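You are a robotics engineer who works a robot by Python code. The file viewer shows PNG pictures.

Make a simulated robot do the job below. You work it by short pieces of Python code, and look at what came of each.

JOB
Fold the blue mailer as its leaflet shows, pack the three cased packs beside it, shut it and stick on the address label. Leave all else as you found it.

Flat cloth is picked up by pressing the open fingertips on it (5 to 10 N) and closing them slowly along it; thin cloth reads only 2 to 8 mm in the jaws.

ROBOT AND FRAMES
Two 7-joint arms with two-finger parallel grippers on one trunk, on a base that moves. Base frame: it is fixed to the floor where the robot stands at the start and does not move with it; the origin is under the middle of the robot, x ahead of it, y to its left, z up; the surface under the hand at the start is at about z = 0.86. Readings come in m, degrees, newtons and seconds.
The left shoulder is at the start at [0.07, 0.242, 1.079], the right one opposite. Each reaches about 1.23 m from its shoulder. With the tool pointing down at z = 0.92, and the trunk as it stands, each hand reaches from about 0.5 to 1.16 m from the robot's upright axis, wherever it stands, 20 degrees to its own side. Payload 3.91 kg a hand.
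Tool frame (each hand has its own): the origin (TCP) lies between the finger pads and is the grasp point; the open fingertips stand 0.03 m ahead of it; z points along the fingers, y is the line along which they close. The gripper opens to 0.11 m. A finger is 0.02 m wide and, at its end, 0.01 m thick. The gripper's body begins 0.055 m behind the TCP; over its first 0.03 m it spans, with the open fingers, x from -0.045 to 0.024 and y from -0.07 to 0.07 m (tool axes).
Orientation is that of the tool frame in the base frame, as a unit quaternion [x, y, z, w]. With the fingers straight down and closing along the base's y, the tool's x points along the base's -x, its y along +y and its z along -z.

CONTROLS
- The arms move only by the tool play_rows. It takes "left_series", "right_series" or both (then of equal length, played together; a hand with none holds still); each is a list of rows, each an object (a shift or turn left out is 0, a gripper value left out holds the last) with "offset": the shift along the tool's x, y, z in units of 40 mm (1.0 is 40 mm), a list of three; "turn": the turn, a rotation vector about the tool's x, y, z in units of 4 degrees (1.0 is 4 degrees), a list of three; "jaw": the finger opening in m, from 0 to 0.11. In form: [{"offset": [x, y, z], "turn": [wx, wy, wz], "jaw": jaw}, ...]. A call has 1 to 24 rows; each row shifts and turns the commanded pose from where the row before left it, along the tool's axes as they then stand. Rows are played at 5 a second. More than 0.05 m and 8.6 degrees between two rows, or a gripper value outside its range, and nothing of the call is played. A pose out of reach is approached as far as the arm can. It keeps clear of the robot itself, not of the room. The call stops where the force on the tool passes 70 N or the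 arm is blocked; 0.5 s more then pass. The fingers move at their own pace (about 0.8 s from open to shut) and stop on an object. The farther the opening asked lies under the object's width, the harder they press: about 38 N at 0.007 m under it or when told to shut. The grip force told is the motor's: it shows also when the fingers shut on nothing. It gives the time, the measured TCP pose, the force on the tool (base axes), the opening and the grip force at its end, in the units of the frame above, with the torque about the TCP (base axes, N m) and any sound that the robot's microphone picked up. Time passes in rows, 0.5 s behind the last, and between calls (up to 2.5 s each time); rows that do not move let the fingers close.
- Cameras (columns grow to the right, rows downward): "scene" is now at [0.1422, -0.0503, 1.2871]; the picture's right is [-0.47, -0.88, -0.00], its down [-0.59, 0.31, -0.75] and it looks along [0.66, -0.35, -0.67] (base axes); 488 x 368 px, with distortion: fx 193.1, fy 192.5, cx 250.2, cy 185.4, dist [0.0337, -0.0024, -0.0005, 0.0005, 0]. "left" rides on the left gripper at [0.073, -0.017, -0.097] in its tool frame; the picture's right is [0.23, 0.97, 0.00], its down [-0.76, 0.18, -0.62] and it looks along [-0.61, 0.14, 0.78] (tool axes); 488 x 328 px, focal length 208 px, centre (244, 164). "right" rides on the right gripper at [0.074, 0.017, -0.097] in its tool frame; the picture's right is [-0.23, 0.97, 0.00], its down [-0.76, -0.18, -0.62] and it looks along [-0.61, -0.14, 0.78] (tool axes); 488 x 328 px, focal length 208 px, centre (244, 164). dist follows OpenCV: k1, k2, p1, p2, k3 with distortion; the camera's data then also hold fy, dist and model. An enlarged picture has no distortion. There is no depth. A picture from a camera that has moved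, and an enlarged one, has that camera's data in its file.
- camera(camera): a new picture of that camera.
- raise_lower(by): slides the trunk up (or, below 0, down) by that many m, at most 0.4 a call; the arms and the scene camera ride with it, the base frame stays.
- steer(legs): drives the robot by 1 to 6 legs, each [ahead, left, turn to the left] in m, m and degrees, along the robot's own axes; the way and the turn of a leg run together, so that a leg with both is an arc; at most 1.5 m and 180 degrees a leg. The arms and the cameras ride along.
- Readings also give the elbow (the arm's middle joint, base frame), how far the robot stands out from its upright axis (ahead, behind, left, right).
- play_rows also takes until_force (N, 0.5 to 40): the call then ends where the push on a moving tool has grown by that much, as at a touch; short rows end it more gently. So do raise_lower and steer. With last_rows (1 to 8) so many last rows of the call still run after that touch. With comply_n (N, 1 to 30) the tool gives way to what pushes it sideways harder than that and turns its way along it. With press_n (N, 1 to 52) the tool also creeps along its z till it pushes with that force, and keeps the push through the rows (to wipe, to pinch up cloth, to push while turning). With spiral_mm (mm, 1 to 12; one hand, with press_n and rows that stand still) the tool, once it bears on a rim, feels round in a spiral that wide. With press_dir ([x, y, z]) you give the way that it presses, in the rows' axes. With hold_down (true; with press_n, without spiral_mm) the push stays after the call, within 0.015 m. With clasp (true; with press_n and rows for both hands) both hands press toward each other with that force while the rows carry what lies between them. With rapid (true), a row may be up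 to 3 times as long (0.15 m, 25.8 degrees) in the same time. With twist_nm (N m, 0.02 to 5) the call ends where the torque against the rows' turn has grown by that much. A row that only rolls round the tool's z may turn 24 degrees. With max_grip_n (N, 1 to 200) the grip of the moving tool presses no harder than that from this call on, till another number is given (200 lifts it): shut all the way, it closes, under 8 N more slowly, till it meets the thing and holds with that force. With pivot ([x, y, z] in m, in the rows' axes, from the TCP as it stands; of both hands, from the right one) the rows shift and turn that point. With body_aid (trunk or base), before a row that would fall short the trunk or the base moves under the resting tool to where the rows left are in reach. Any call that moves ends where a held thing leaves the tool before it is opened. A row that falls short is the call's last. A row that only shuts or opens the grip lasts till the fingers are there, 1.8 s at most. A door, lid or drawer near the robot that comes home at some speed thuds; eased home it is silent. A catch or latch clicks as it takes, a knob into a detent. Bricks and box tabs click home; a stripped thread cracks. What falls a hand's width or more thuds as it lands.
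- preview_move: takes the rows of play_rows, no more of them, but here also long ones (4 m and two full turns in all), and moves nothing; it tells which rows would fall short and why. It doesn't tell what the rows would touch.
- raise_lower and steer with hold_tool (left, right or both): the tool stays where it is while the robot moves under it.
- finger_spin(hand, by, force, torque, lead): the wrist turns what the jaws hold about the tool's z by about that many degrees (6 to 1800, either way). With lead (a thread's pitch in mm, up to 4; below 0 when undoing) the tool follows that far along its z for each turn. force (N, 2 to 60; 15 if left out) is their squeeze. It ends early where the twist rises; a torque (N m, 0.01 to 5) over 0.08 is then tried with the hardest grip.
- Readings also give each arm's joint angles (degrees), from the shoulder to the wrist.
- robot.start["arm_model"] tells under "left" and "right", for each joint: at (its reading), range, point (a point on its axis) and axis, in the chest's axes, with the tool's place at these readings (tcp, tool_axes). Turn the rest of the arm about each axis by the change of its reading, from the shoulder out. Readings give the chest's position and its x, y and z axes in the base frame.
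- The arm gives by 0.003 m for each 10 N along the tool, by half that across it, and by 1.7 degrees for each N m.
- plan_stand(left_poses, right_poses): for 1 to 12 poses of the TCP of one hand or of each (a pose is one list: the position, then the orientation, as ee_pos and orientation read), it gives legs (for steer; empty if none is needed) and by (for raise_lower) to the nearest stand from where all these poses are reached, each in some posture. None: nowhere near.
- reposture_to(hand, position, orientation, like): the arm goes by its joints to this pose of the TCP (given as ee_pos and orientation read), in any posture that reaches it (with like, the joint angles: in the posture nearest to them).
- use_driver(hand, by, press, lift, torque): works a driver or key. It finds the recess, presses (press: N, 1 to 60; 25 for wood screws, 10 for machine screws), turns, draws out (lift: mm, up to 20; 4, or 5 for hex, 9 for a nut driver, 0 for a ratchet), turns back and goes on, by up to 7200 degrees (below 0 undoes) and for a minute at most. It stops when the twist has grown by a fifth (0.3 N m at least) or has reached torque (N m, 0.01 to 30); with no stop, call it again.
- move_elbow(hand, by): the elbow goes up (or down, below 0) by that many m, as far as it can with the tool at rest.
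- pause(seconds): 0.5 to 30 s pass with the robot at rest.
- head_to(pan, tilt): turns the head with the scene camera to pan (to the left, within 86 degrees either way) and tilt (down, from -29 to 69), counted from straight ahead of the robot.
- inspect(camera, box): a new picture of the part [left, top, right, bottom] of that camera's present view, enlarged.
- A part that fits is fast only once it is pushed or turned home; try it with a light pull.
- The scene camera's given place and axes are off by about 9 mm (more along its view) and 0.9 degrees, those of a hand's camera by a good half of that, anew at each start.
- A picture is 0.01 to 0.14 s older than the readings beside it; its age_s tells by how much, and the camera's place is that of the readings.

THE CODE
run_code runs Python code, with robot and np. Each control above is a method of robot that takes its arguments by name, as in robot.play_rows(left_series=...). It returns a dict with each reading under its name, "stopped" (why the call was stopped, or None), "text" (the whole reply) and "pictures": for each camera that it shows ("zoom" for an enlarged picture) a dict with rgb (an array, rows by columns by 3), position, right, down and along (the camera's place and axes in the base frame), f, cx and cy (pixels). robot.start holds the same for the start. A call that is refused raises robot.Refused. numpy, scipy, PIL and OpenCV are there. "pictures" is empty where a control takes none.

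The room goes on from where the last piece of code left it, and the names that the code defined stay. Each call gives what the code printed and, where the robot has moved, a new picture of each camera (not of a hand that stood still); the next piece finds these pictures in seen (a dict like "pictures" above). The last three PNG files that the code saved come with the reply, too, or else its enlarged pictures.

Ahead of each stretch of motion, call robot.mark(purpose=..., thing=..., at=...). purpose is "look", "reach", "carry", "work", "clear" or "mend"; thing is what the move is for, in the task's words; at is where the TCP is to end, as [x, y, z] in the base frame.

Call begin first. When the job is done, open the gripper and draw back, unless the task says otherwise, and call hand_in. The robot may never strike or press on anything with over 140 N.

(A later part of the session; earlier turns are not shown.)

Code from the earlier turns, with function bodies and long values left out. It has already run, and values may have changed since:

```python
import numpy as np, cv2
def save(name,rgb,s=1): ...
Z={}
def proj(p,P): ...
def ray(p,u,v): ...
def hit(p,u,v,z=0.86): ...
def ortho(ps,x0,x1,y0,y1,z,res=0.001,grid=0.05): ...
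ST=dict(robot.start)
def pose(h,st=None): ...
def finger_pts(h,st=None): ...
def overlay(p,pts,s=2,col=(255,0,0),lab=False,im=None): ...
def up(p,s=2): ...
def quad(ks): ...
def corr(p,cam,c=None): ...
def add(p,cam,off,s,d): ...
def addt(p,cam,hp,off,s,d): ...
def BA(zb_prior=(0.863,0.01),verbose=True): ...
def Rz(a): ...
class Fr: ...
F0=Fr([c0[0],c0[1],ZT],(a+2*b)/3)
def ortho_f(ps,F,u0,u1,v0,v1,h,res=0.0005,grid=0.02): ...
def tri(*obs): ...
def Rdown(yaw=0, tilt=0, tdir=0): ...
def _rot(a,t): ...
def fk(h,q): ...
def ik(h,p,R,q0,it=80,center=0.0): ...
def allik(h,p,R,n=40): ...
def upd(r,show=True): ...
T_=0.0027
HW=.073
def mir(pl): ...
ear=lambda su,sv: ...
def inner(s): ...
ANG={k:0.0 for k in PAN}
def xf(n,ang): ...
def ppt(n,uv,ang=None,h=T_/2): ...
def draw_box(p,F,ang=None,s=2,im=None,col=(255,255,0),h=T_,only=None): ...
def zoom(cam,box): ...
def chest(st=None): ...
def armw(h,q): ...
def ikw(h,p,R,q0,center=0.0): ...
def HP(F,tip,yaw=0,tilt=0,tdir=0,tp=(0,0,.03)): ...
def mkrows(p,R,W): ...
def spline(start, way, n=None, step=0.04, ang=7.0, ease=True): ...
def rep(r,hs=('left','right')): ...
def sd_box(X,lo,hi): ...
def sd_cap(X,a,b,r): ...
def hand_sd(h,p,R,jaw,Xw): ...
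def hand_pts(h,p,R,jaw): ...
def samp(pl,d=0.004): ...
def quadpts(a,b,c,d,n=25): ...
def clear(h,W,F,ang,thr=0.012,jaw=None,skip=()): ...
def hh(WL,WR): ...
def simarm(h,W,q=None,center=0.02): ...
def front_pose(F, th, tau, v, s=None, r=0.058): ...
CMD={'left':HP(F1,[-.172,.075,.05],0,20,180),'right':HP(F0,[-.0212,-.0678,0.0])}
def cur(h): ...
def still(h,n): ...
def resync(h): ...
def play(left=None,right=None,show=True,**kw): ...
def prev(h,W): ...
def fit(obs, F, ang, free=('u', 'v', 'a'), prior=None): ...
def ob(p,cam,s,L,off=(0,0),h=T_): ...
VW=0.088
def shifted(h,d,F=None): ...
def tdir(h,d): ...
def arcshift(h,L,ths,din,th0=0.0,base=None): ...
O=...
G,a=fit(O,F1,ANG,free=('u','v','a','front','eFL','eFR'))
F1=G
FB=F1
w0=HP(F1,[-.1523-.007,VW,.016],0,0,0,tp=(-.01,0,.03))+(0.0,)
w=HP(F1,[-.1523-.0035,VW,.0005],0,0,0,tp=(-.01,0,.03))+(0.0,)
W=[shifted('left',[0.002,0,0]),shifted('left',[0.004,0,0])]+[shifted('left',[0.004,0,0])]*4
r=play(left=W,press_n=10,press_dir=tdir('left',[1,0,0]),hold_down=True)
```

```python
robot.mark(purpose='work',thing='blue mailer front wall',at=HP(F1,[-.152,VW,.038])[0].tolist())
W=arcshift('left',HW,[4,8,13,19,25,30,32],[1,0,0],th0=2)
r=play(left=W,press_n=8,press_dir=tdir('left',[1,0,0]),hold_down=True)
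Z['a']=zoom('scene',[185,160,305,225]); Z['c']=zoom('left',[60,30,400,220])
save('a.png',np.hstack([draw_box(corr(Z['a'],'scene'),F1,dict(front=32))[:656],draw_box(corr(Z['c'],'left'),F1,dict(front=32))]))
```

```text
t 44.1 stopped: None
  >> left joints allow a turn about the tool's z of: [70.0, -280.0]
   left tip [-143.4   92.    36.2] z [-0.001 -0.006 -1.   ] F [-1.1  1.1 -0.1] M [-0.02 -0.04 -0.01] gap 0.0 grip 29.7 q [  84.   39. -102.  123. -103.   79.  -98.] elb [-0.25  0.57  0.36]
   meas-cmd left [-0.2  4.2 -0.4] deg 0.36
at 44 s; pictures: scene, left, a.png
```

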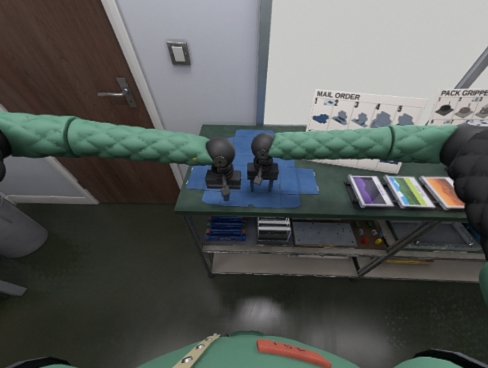

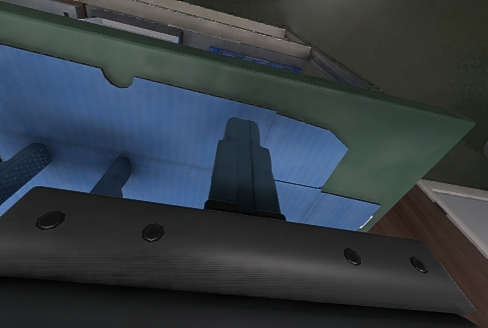

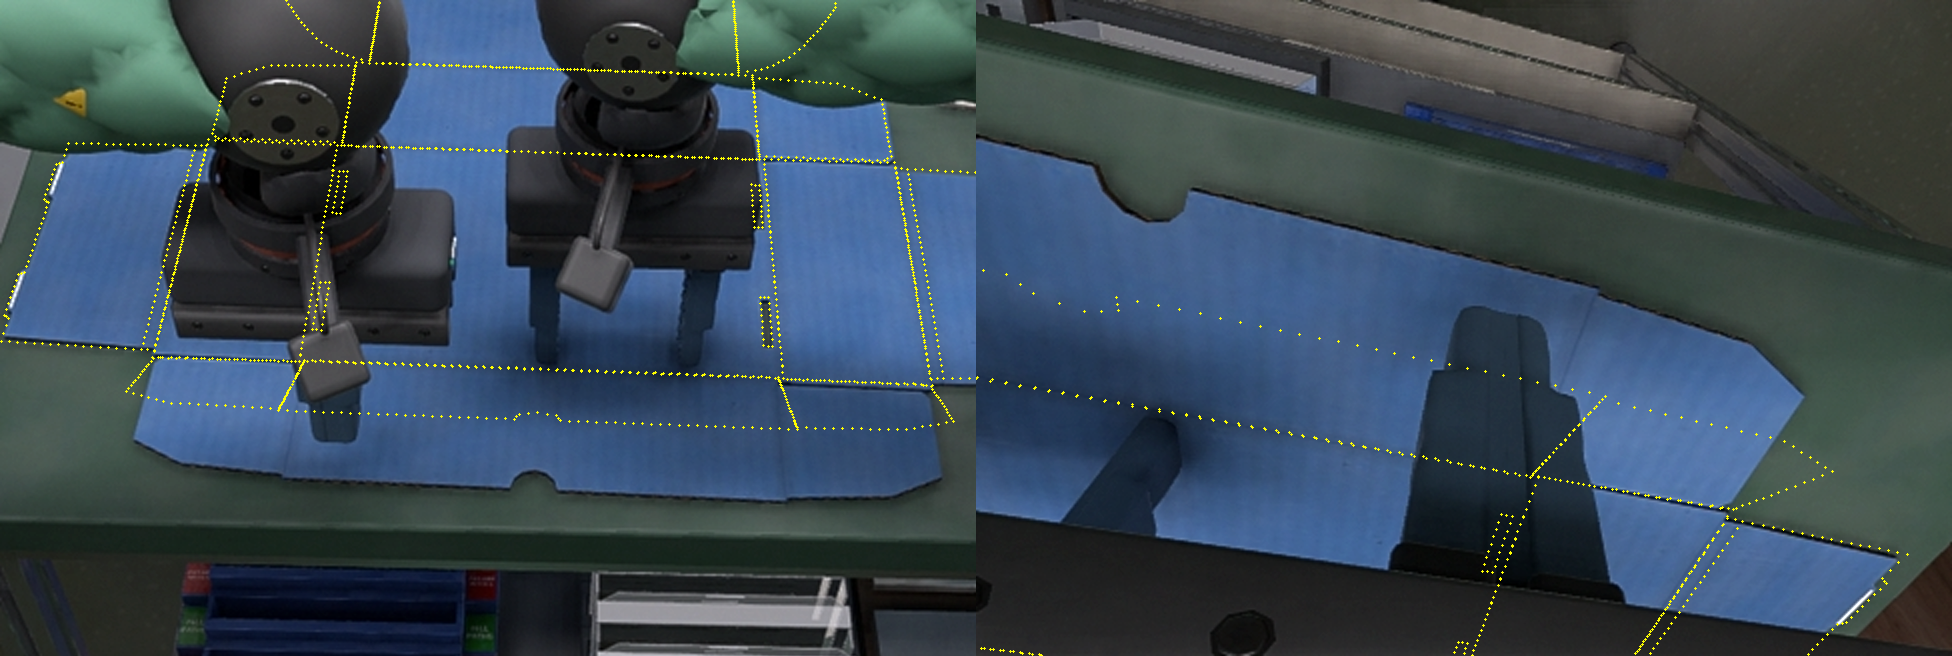

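```python
def sync(h):
    CMD[h]=(pose(h)[0].copy(),CMD[h][1])
sync('left')
wl=HP(F0,[-.252,.125,.03],0,20,180)+(0.0,)
pR=HP(F1,[.04,-.107,T_+.002])+(0.06,)
hop=[shifted('right',[.006,-.003,.02])[:2]+(0.06,),HP(F1,[.03,-.10,.018])+(0.06,),pR]
robot.mark(purpose='mend',thing='blue mailer',at=pR[0].tolist())
WR=spline(cur('right'),hop,step=0.025); WL=spline(cur('left'),[wl],n=len(WR))
play(left=WL,right=WR)
sync('right')
play(right=still('right',4),press_n=22,hold_down=True)
d=np.array([-.84,.55,0])*0.115
w=shifted('right',d); robot.mark(purpose='carry',thing='blue mailer',at=(pose('right')[0]+FB.R@d).tolist())
W=spline(cur('right'),[w],step=0.012); r=play(right=W,press_n=22,hold_down=True)
Z['a']=zoom('scene',[170,125,325,230])
save('a.png',draw_box(corr(Z['a'],'scene'),F1,s=3))
```

```text
t 46.1 stopped: None
  >> left joints allow a turn about the tool's z of: [120.0, -290.0]
  >> right joints allow a turn about the tool's z of: [110.0, -240.0]
   left tip [-229.9   95.7   30.3] z [ 0.342  0.009 -0.94 ] F [ 0.7 -0.1  0.5] M [-0.02  0.03  0.02] gap 0.0 grip 29.7 q [  81.   41. -108.  141. -133.   85.  -75.] elb [-0.27  0.58  0.34]
   right tip [  37.5 -109.3    3.4] z [ 0.003 -0.004 -1.   ] F [-0.7 -0.3  3.4] M [0.1  0.09 0.03] gap 0.0602 grip 0.1 q [ 80.  39. -98. 102.  79. -78.  67.] elb [-0.2  -0.54  0.34]
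   meas-cmd left [ 0.4 -2.   0.3] deg 0.40
   meas-cmd right [-2.6 -2.2 -1.3] deg 0.37
t 47.1 stopped: None
   left_mean force: [-0.29, 0.36, 0.06]
   right_mean force: [-4.35, -1.36, 17.8]
  >> right joints allow a turn about the tool's z of: [110.0, -240.0]
   right tip [  37.5 -109.1    3.1] z [ 0.004  0.001 -1.   ] F [-6.5 -3.6 23.8] M [0.13 0.23 0.06] gap 0.0596 grip 0.1 q [ 80.  39. -97. 101.  79. -78.  66.] elb [-0.19 -0.54  0.34]
   meas-cmd right [0.  0.  7.1] deg 0.35
t 49.7 stopped: None
  >> right joints allow a turn about the tool's z of: [110.0, -250.0]
   right tip [-53.9 -45.1   2.5] z [ 0.01  -0.001 -1.   ] F [ 9.1 -6.6 28.4] M [ 0.14 -0.13 -0.09] gap 0.0602 grip 0.0 q [ 78.  37. -97. 112.  75. -80.  80.] elb [-0.19 -0.52  0.32]
   meas-cmd right [5.  0.8 8.5] deg 0.59
at 50 s; pictures: scene, right, left, a.png
```

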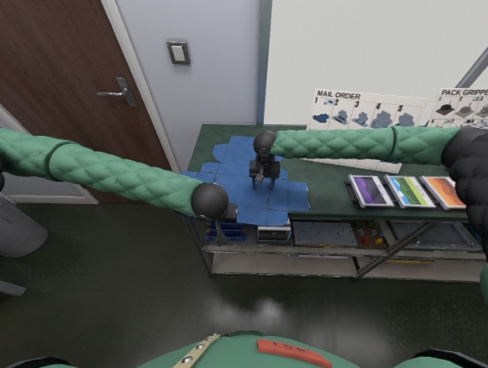

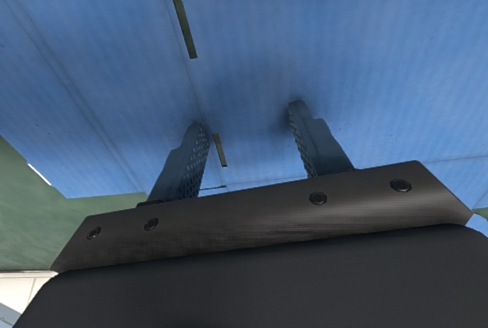

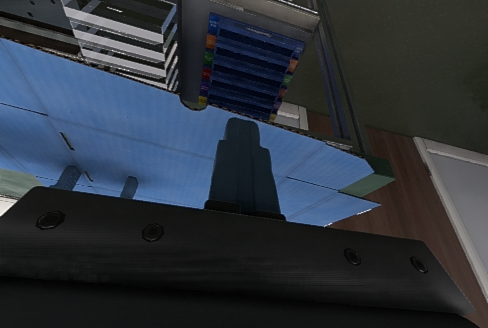

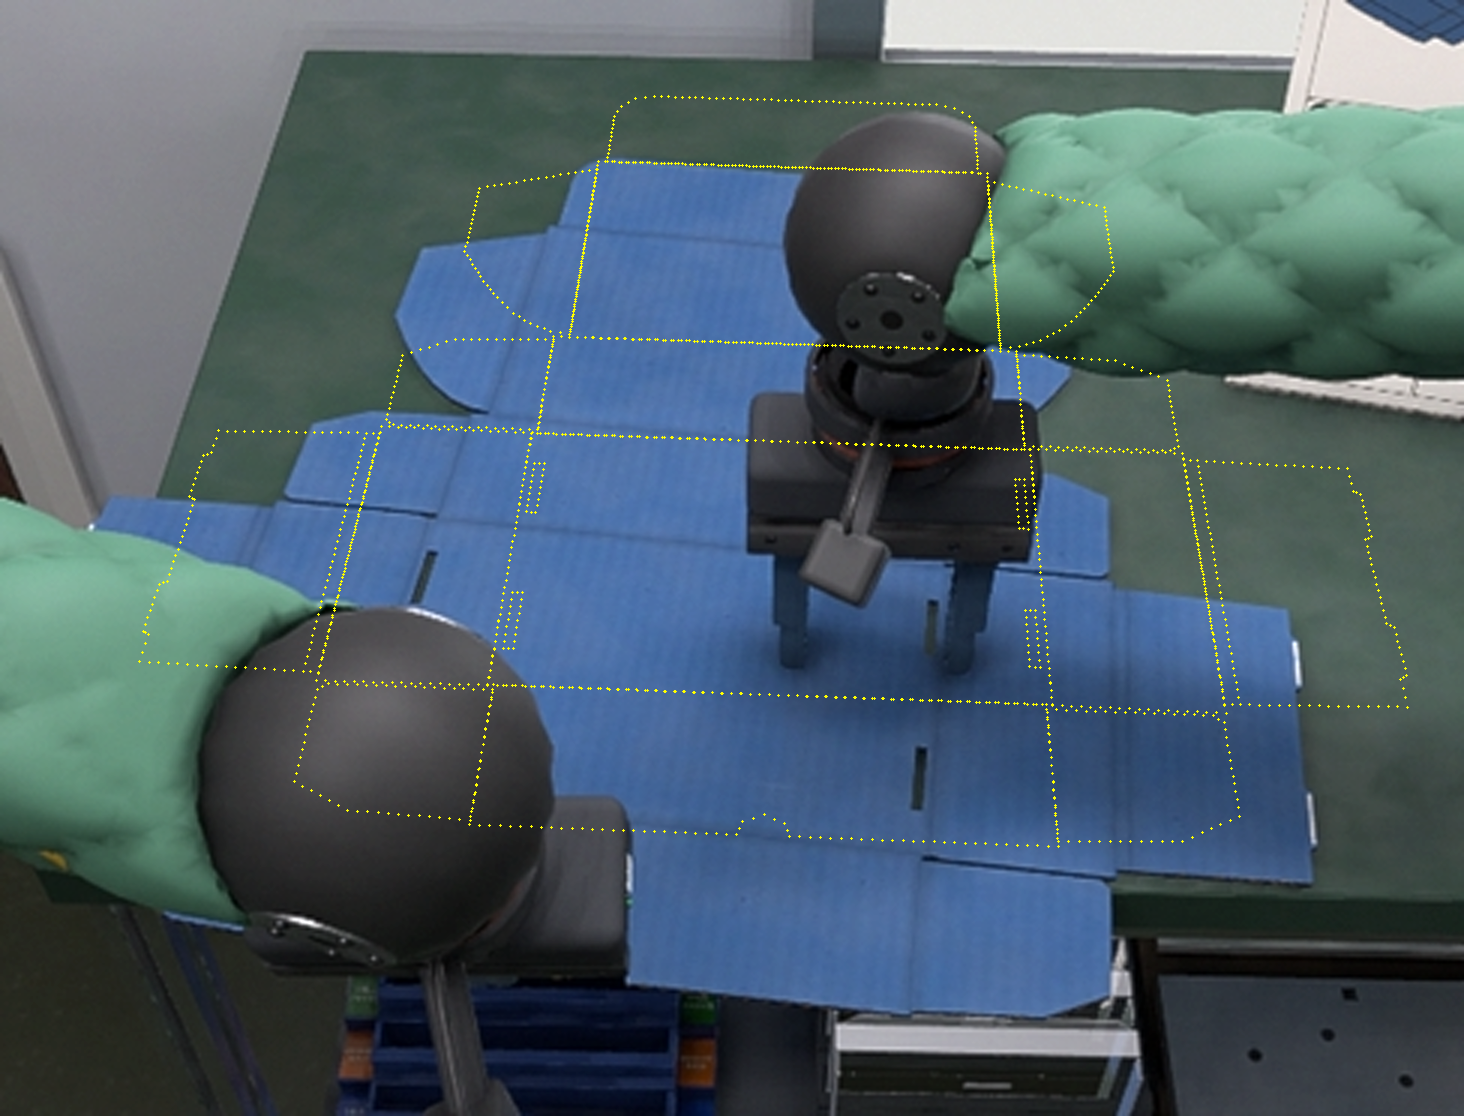

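```python
O=ob(Z['a'],'scene',3,[('iR',(.0735,-.272),(1288,609)),('iR',(-.0735,-.272),(1312,882)),('iL',(.0735,.272),(110,497)),('eFR',(-.134,-.1925),(1111,996)),('wL',(.278,.1735),(422,248)),('floor',(.042,.1144),(424,577)),('floor',(-.042,-.1144),(919,778)),('floor',(.042,-.1144),(932,628)),('front',(-.1523,-.118),(909,1013))])
F2,a=fit(O,F1,ANG,free=('u','v','a','front')); FB=F2
Z['c']=zoom('left',[0,40,400,240]); Z['b']=zoom('right',[100,0,340,200])
save('a.png',draw_box(corr(Z['a'],'scene'),F2,a,s=3))
save('b.png',np.hstack([draw_box(corr(Z['b'],'right'),F2,a),draw_box(corr(Z['c'],'left'),F2,a)]))
for h in('left','right'): p,R=pose(h); print(h,F2.l(p+R[:,2]*.03))
print('table edge',F2.l(F0.w([[-.2,.16,0],[-.204,-.15,0],[0,.302,0]])))
```

```text
fit {'u': np.float64(-69.4), 'v': np.float64(47.6), 'a': np.float64(-4.8), 'front': np.float64(0.8)} rms mm 0.42 in F0 [-93.1  68.6   0. ] -7.06
left [-0.16433236  0.03430666  0.03009062]
right [ 0.02324805 -0.09103641  0.00250156]
table edge [[-0.11728603  0.07760516  0.        ]
 [-0.08312858 -0.23053323  0.        ]
 [ 0.06373088  0.24312519  0.        ]]
at 50 s; pictures: a.png, b.png
```

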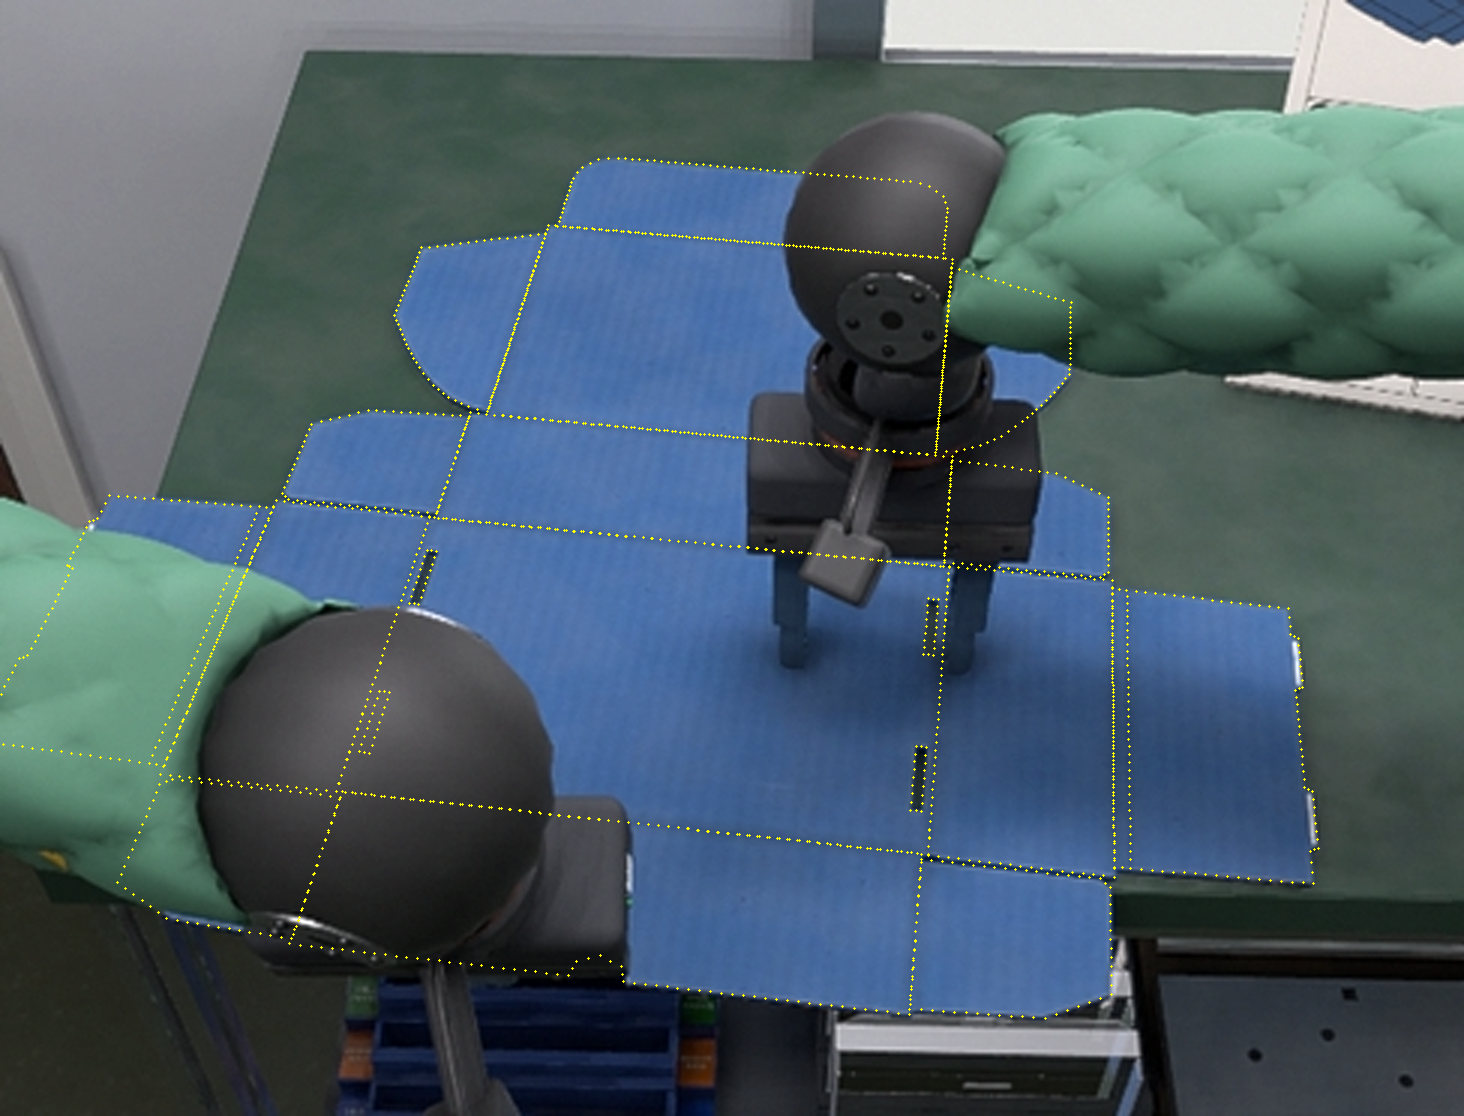

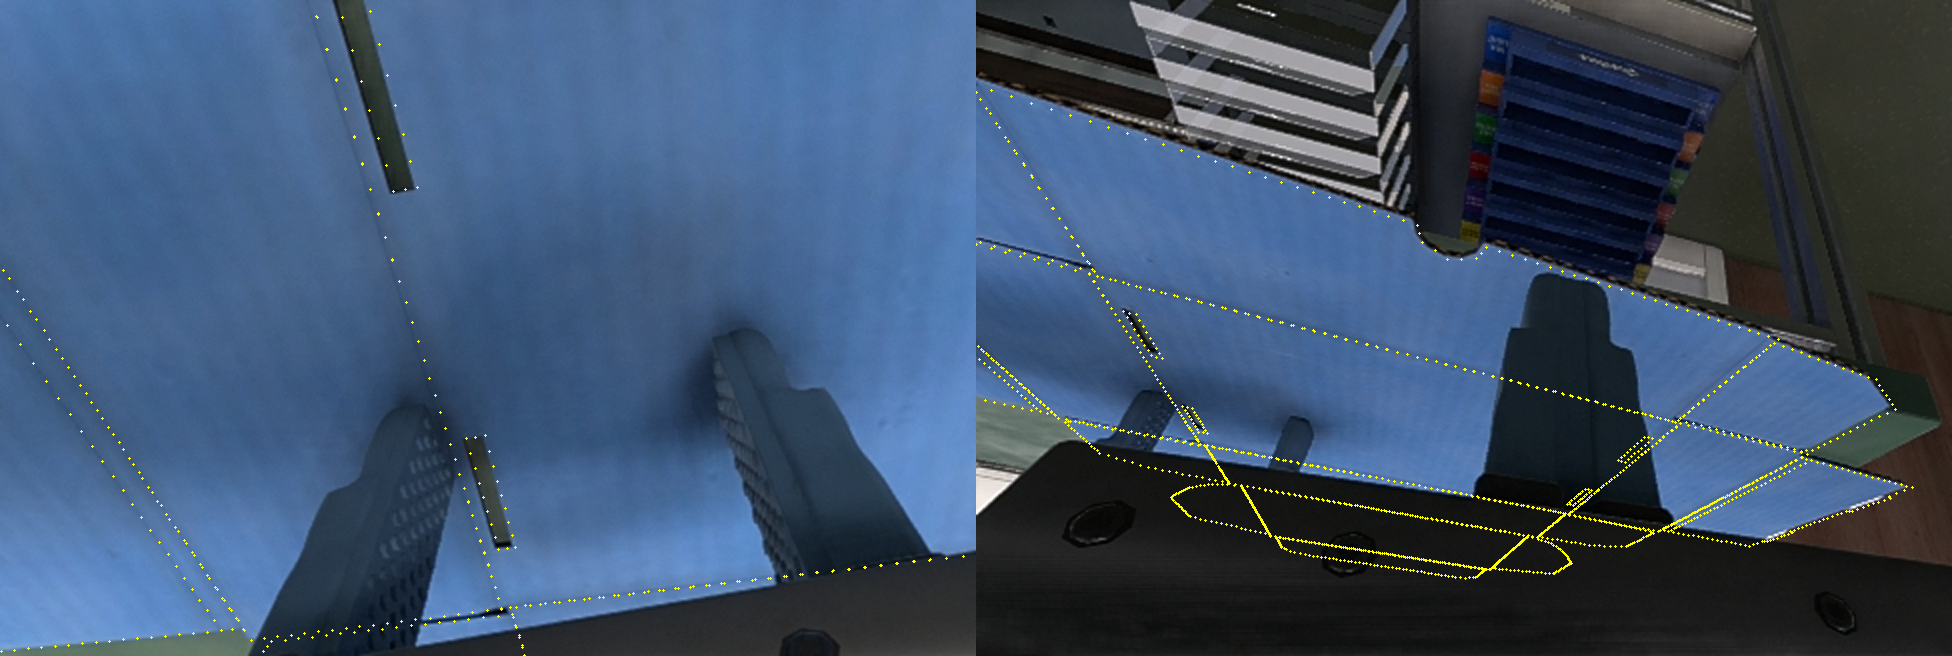

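```python
sync('left'); VW=0.045
F2=Fr(F2.w([-.0005,0,0]),F2.a); FB=F2
p0=front_pose(F2,0,20,VW,.028); off=F2.R@np.array([-.006,0,0])
pre=[HP(F2,[-.175,.04,.008],0,20,180)+(0.0,),(p0[0]+off,p0[1],0.0)]
W1=spline(cur('left'),pre,step=0.02)
W2=[front_pose(F2,th,20,VW,s) for th,s in((0,.028),(6,.026),(13,.024),(20,.022),(25,.021))]
prev('left',W1+W2)
robot.mark(purpose='reach',thing='blue mailer front wall',at=p0[0].tolist())
play(left=W1)
robot.mark(purpose='work',thing='blue mailer front wall',at=front_pose(F2,100,20,VW)[0].tolist())
play(left=W2+[W2[-1]]*4)
Z['a']=zoom('scene',[185,165,305,230]); Z['c']=zoom('left',[60,30,400,220]); Z['b']=zoom('right',[250,0,488,150])
a=dict(front=25)
save('a.png',np.hstack([draw_box(corr(Z['a'],'scene'),F2,a)[:656],draw_box(corr(Z['c'],'left'),F2,a)]))
```

```text
left preview: every row is in reach
t 51.2 stopped: None
  >> left joints allow a turn about the tool's z of: [110.0, -310.0]
   left tip [-157.7   45.8  -30. ] z [ 0.348 -0.001 -0.937] F [-0.  -0.5  0. ] M [0.01 0.03 0.  ] gap 0.0 grip 29.6 q [  78.   42. -113.  137. -141.   78.  -83.] elb [-0.26  0.53  0.32]
   meas-cmd left [ 0.2  0.8 -0.4] deg 0.39
t 53.1 stopped: None
   left_mean force: [-4.38, 2.74, -3.21]
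   right_mean force: [5.3, -5.5, 21.46]
  >> left joints allow a turn about the tool's z of: [110.0, -310.0]
   left tip [-151.    45.9    5.7] z [ 0.341 -0.    -0.94 ] F [-5.2  1.2 -3.1] M [0.01 0.08 0.01] gap 0.0 grip 29.5 q [  81.   43. -111.  138. -136.   79.  -84.] elb [-0.25  0.53  0.34]
   meas-cmd left [-2.7  0.9 -2.1] deg 0.08
at 53 s; pictures: scene, left, a.png
```

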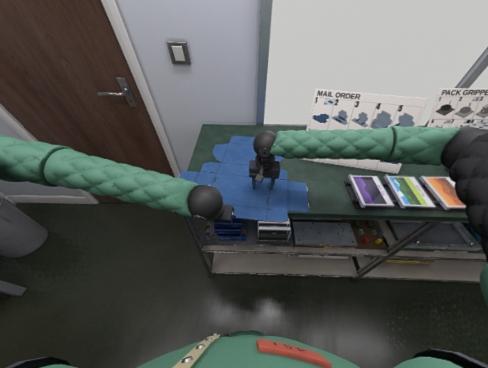

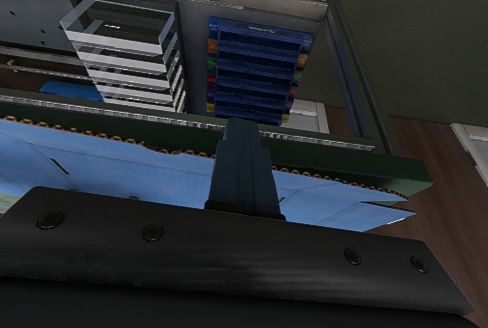

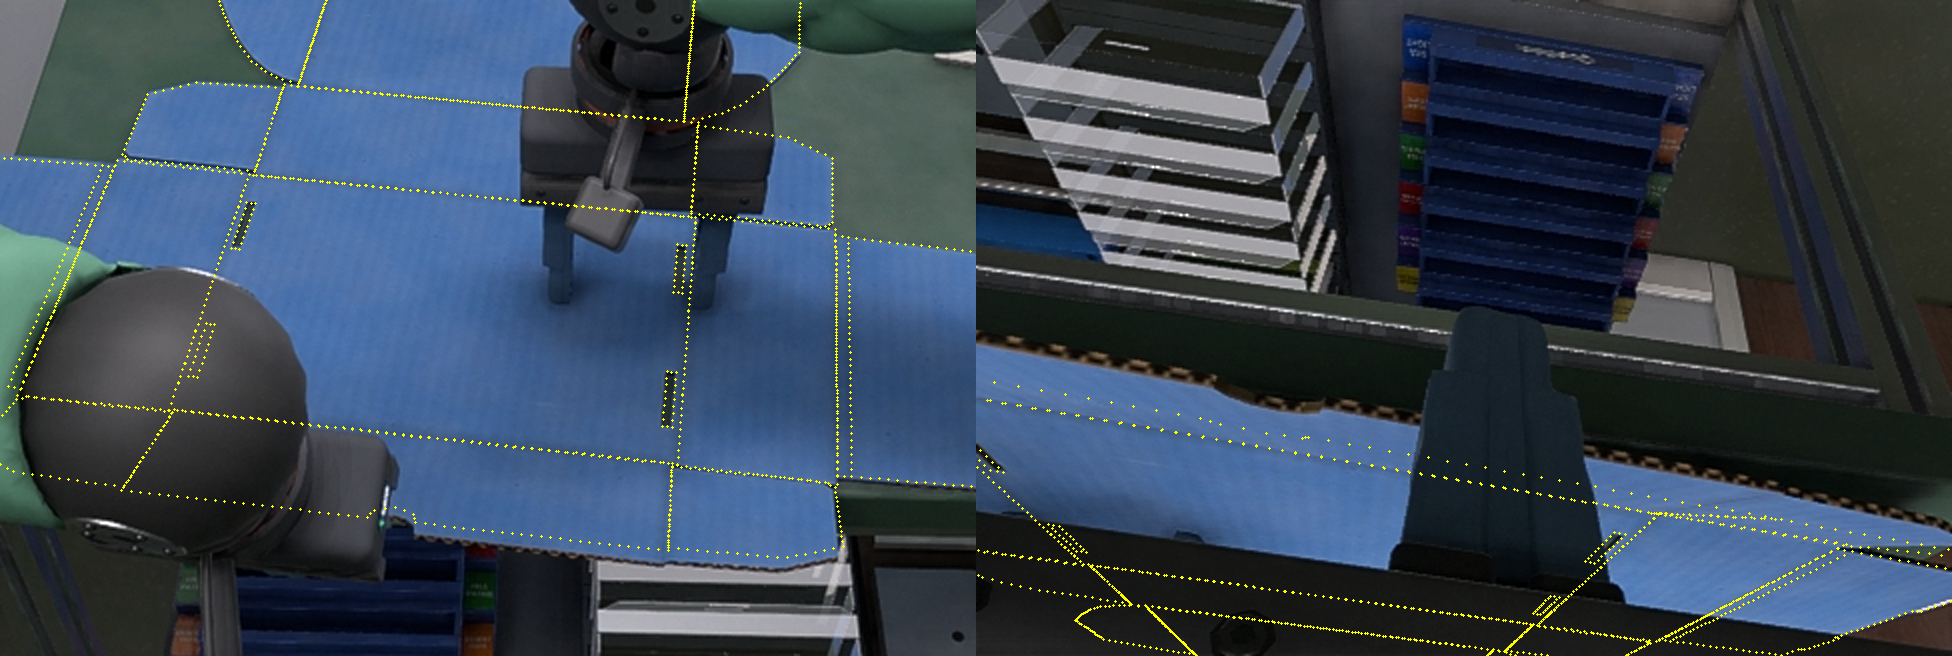

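```python
def mf(h): return (FB.R.T@np.array(ST[h+'_mean force'])).round(2)
play(right=still('right',3),press_n=38,hold_down=True,show=False)
W=[front_pose(F2,th,20,VW,s) for th,s in((31,.020),(39,.019),(48,.018),(57,.017),(66,.016))]+[front_pose(F2,th,20,VW,r=.060) for th in(76,86,96,105,112,115)]
print([hh(w,cur('right')) for w in W[::3]+W[-1:]])
r=play(left=W+[W[-1]]*3); print(mf('left'))
Z['a']=zoom('scene',[185,165,305,230]); Z['c']=zoom('left',[0,30,488,240]); Z['b']=zoom('right',[150,0,488,180])
a=dict(front=112)
save('a.png',np.hstack([draw_box(corr(Z['a'],'scene'),F2,a)[:656],draw_box(corr(Z['b'],'right'),F2,a)]))
```

```text
[71, 59, 52, 44, 43]
t 56.8 stopped: None
   left_mean force: [-2.86, 1.38, 1.2]
   right_mean force: [0.79, -6.09, 38.43]
  >> left joints allow a turn about the tool's z of: [100.0, -310.0]
   left tip [-65.5  44.4  54.4] z [ 0.343  0.    -0.939] F [-2.8  0.6  1.5] M [-0.    0.09  0.01] gap 0.0 grip 29.3 q [  86.   42. -106.  131. -126.   76.  -92.] elb [-0.24  0.52  0.38]
   meas-cmd left [-1.  -0.6  1.5] deg 0.04
[-3.17  0.25  1.2 ]
at 57 s; pictures: scene, left, a.png
```

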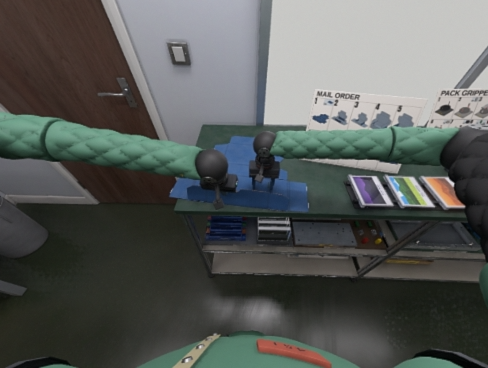

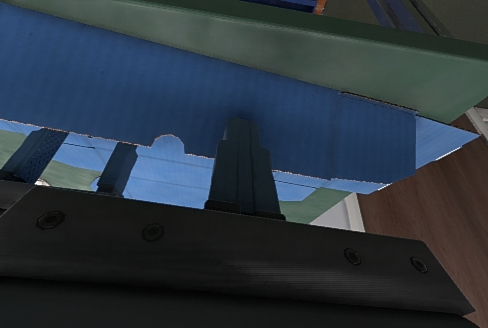

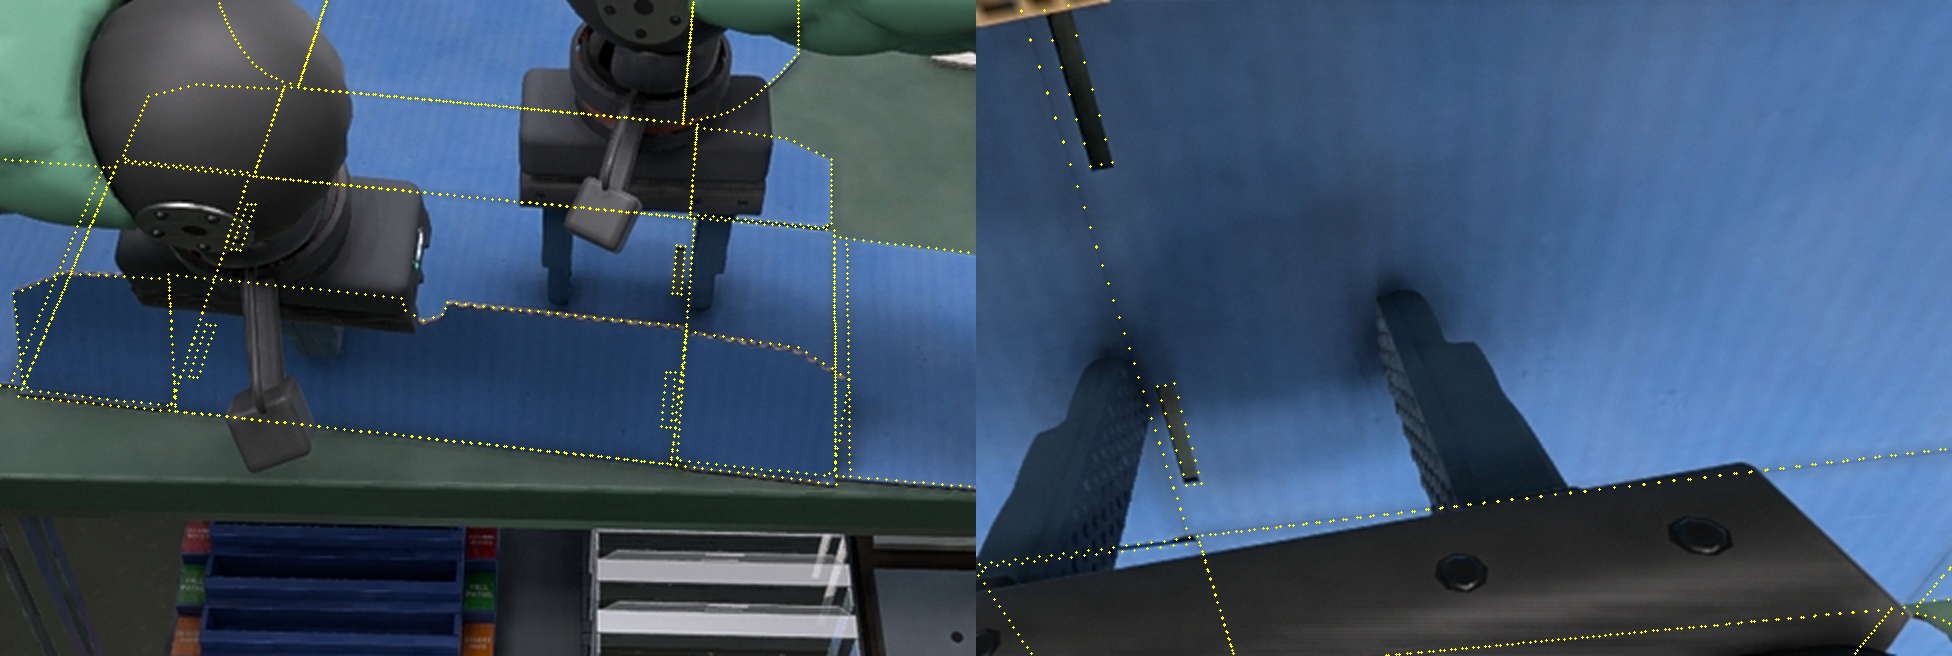

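```python
W=[front_pose(F2,th,20,VW,r=.060) for th in(109,101,93,87,84)]
r=play(left=W+[W[-1]]*3); print(mf('left'))
Z['a']=zoom('scene',[185,165,305,230]); Z['c']=zoom('left',[0,30,488,240])
a=dict(front=86)
save('a.png',np.hstack([draw_box(corr(Z['a'],'scene'),F2,a)[:656],draw_box(corr(Z['c'],'left'),F2,a)]))
```

```text
t 58.5 stopped: None
   left_mean force: [-1.75, 0.14, -0.31]
   right_mean force: [1.06, -5.94, 38.24]
  >> left joints allow a turn about the tool's z of: [110.0, -300.0]
   left tip [-97.9  46.3  57.8] z [ 0.343  0.    -0.939] F [-0.9 -0.4 -1.5] M [ 0.01  0.05 -0.03] gap 0.0 grip 29.2 q [  86.   43. -107.  135. -127.   78.  -89.] elb [-0.25  0.53  0.38]
   meas-cmd left [-1.6  1.3  0.3] deg 0.04
[-1.68 -0.5  -0.31]
at 59 s; pictures: scene, left, a.png
```

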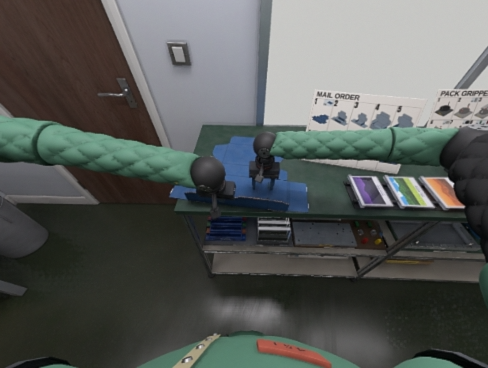

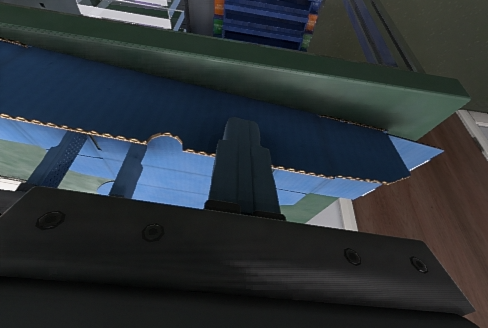

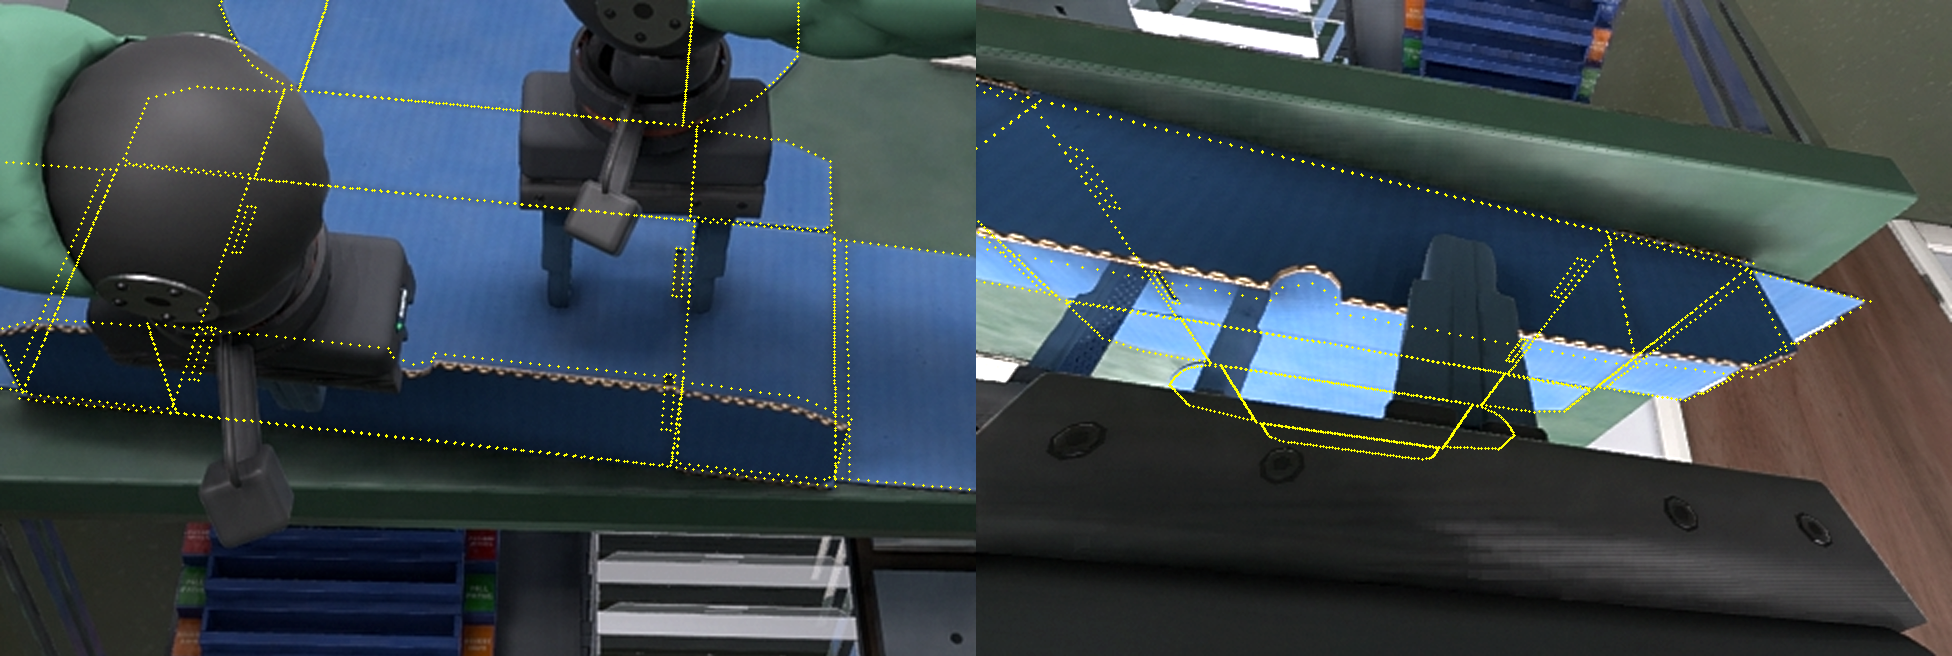

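```python
robot.mark(purpose='work',thing='blue mailer front wall',at=front_pose(F2,160,20,VW,r=.06)[0].tolist())
W=[front_pose(F2,th,20,VW,r=.061) for th in(92,104,117,130,142,152,159,162)]
print([hh(w,cur('right')) for w in W], clear('right',cur('right'),F2,dict(front=162),skip=('floor','oR')))
r=play(left=W+[W[-1]]*4); print(mf('left'))
Z['a']=zoom('scene',[185,165,305,230]); Z['b']=zoom('right',[150,0,488,200])
a=dict(front=160)
save('a.png',np.hstack([draw_box(corr(Z['a'],'scene'),F2,a)[:656],draw_box(corr(Z['b'],'right'),F2,a)]))
W=[front_pose(F2,th,20,VW,r=.061) for th in(156,144,130,116,104,96,93)]
r=play(left=W+[W[-1]]*4); print(mf('left'))
Z['a']=zoom('scene',[185,165,305,230]); Z['c']=zoom('left',[0,30,488,240])
a=dict(front=90)
save('b.png',np.hstack([draw_box(corr(Z['a'],'scene'),F2,a)[:656],draw_box(corr(Z['c'],'left'),F2,a)]))
```

```text
[50, 46, 43, 42, 37, 30, 26, 26] {}
t 61.3 stopped: None
   left_mean force: [-8.4, 4.35, 17.66]
   right_mean force: [0.84, -5.89, 40.14]
  >> left joints allow a turn about the tool's z of: [100.0, -320.0]
   left tip [-32.3  44.4  21.7] z [ 0.349 -0.001 -0.937] F [-3.6  0.7  9.1] M [-0.01 -0.09  0.  ] gap 0.0 grip 29.4 q [  84.   40. -107.  126. -128.   73.  -94.] elb [-0.24  0.51  0.36]
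   meas-cmd left [-1.4 -0.5  3.5] deg 0.42
[-9.4   1.02 17.66]
t 63.7 stopped: None
   left_mean force: [-0.57, -0.1, -0.22]
   right_mean force: [1.02, -6.33, 38.46]
  >> left joints allow a turn about the tool's z of: [110.0, -300.0]
   left tip [-87.9  44.9  59.1] z [ 0.345 -0.002 -0.939] F [-0.6  0.4  0. ] M [-0.01  0.05  0.04] gap 0.0 grip 29.5 q [  86.   42. -107.  134. -126.   77.  -90.] elb [-0.25  0.53  0.38]
   meas-cmd left [-1.2 -0.1  0.2] deg 0.21
[-0.5  -0.3  -0.22]
at 64 s; pictures: scene, left, a.png, b.png
```

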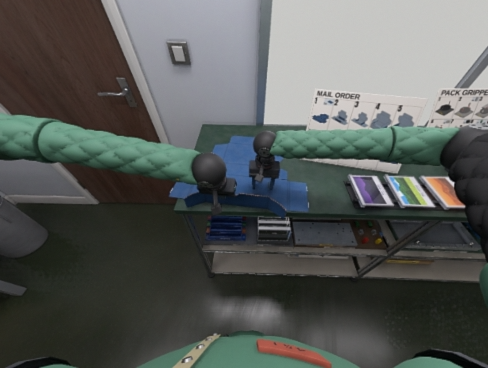

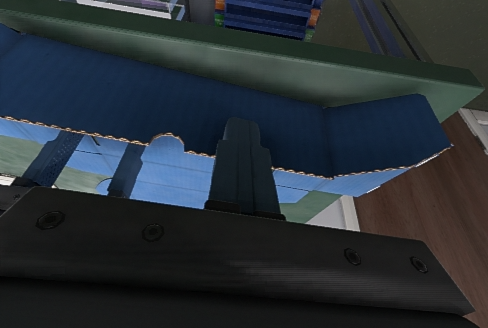

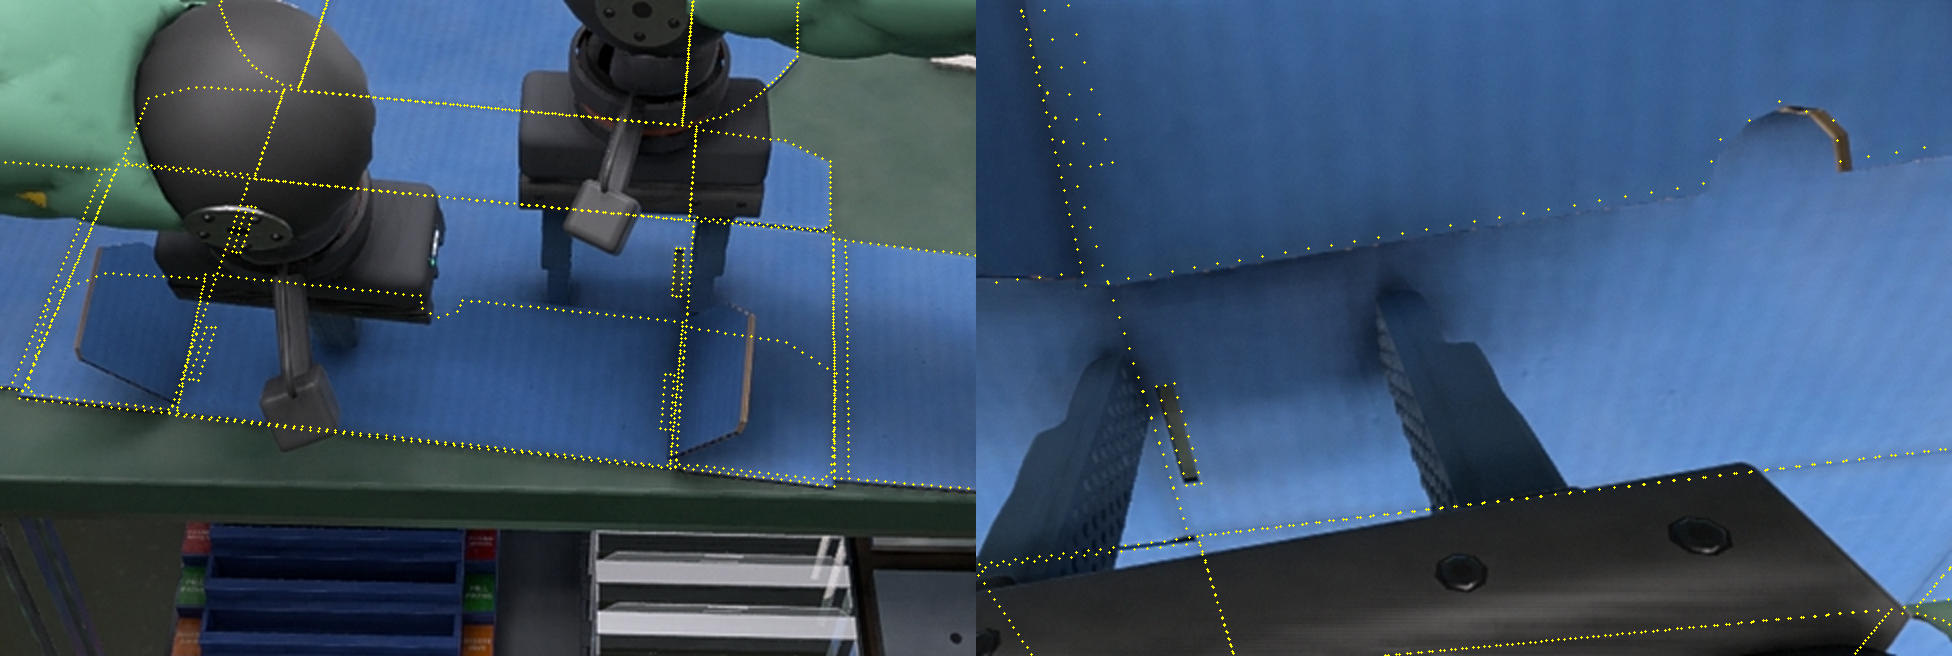

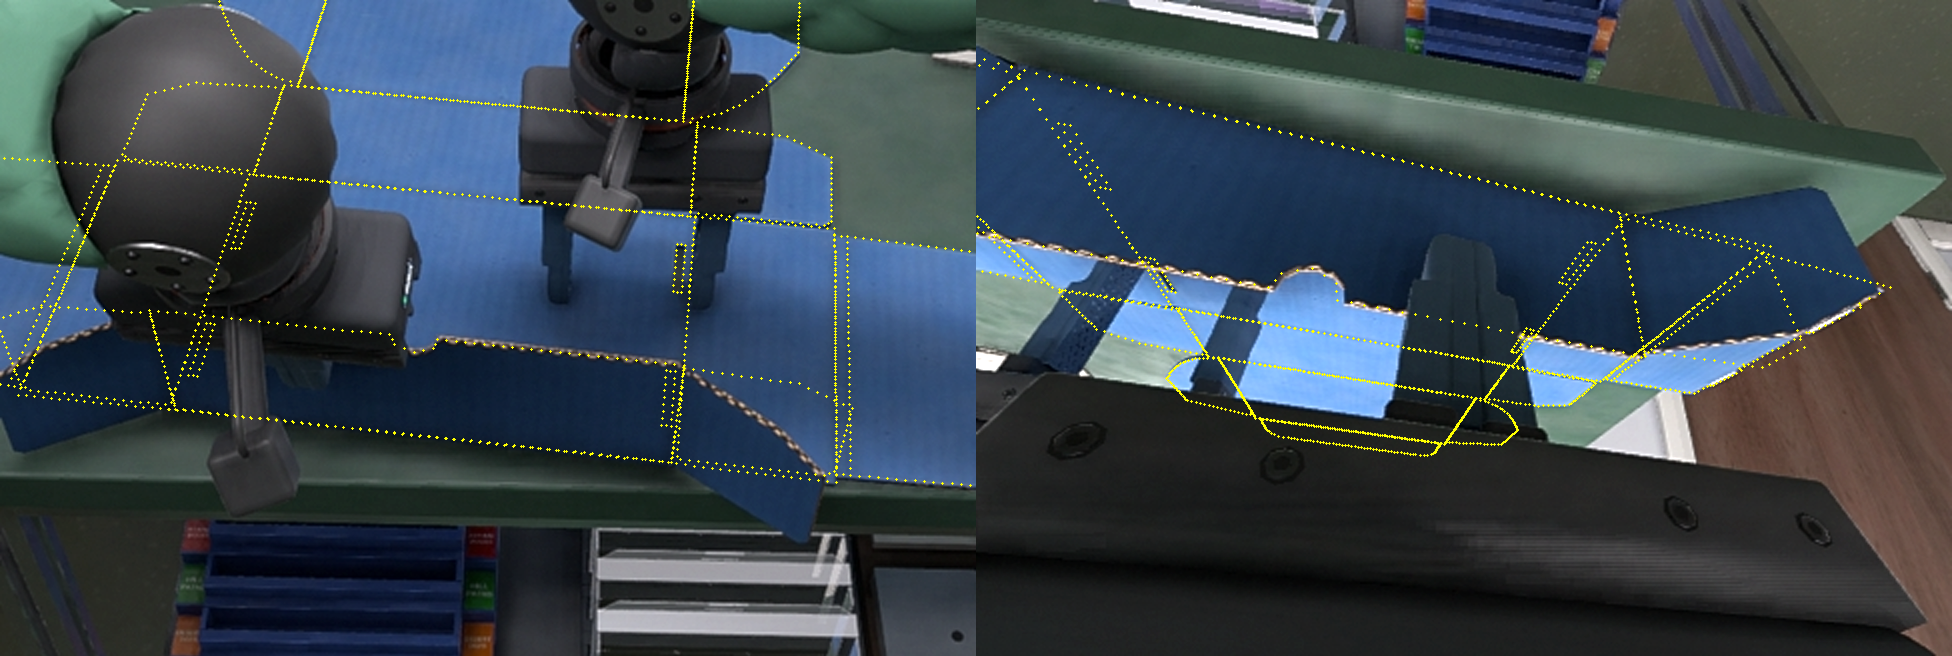

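```python
w=HP(F2,[-.10,.05,.105],0,12,180)+(0.03,)
robot.mark(purpose='clear',thing='blue mailer front wall',at=w[0].tolist())
W=spline(cur('left'),[front_pose(F2,80,20,VW,r=.066),HP(F2,[-.109,.047,.083],0,18,180)+(0.0,),w],step=0.015)
play(left=W)
Z['a']=zoom('scene',[165,150,320,230]); Z['c']=zoom('left',[0,0,488,240])
a=dict(front=80,eFL=-33,eFR=-33)
save('a.png',draw_box(corr(Z['a'],'scene'),F2,a,s=3)); save('b.png',draw_box(corr(Z['c'],'left'),F2,a,s=3))
```

```text
t 65.3 stopped: None
  >> left joints allow a turn about the tool's z of: [80.0, -280.0]
   left tip [-100.2   51.1  104.5] z [ 0.205 -0.004 -0.979] F [-0.3  0.4 -0.1] M [ 0.01 -0.04  0.01] gap 0.0301 grip 0.2 q [  91.   44. -103.  134. -111.   79.  -95.] elb [-0.25  0.53  0.41]
   meas-cmd left [-0.1  1.3 -0.4] deg 0.31
at 65 s; pictures: scene, left, a.png, b.png
```

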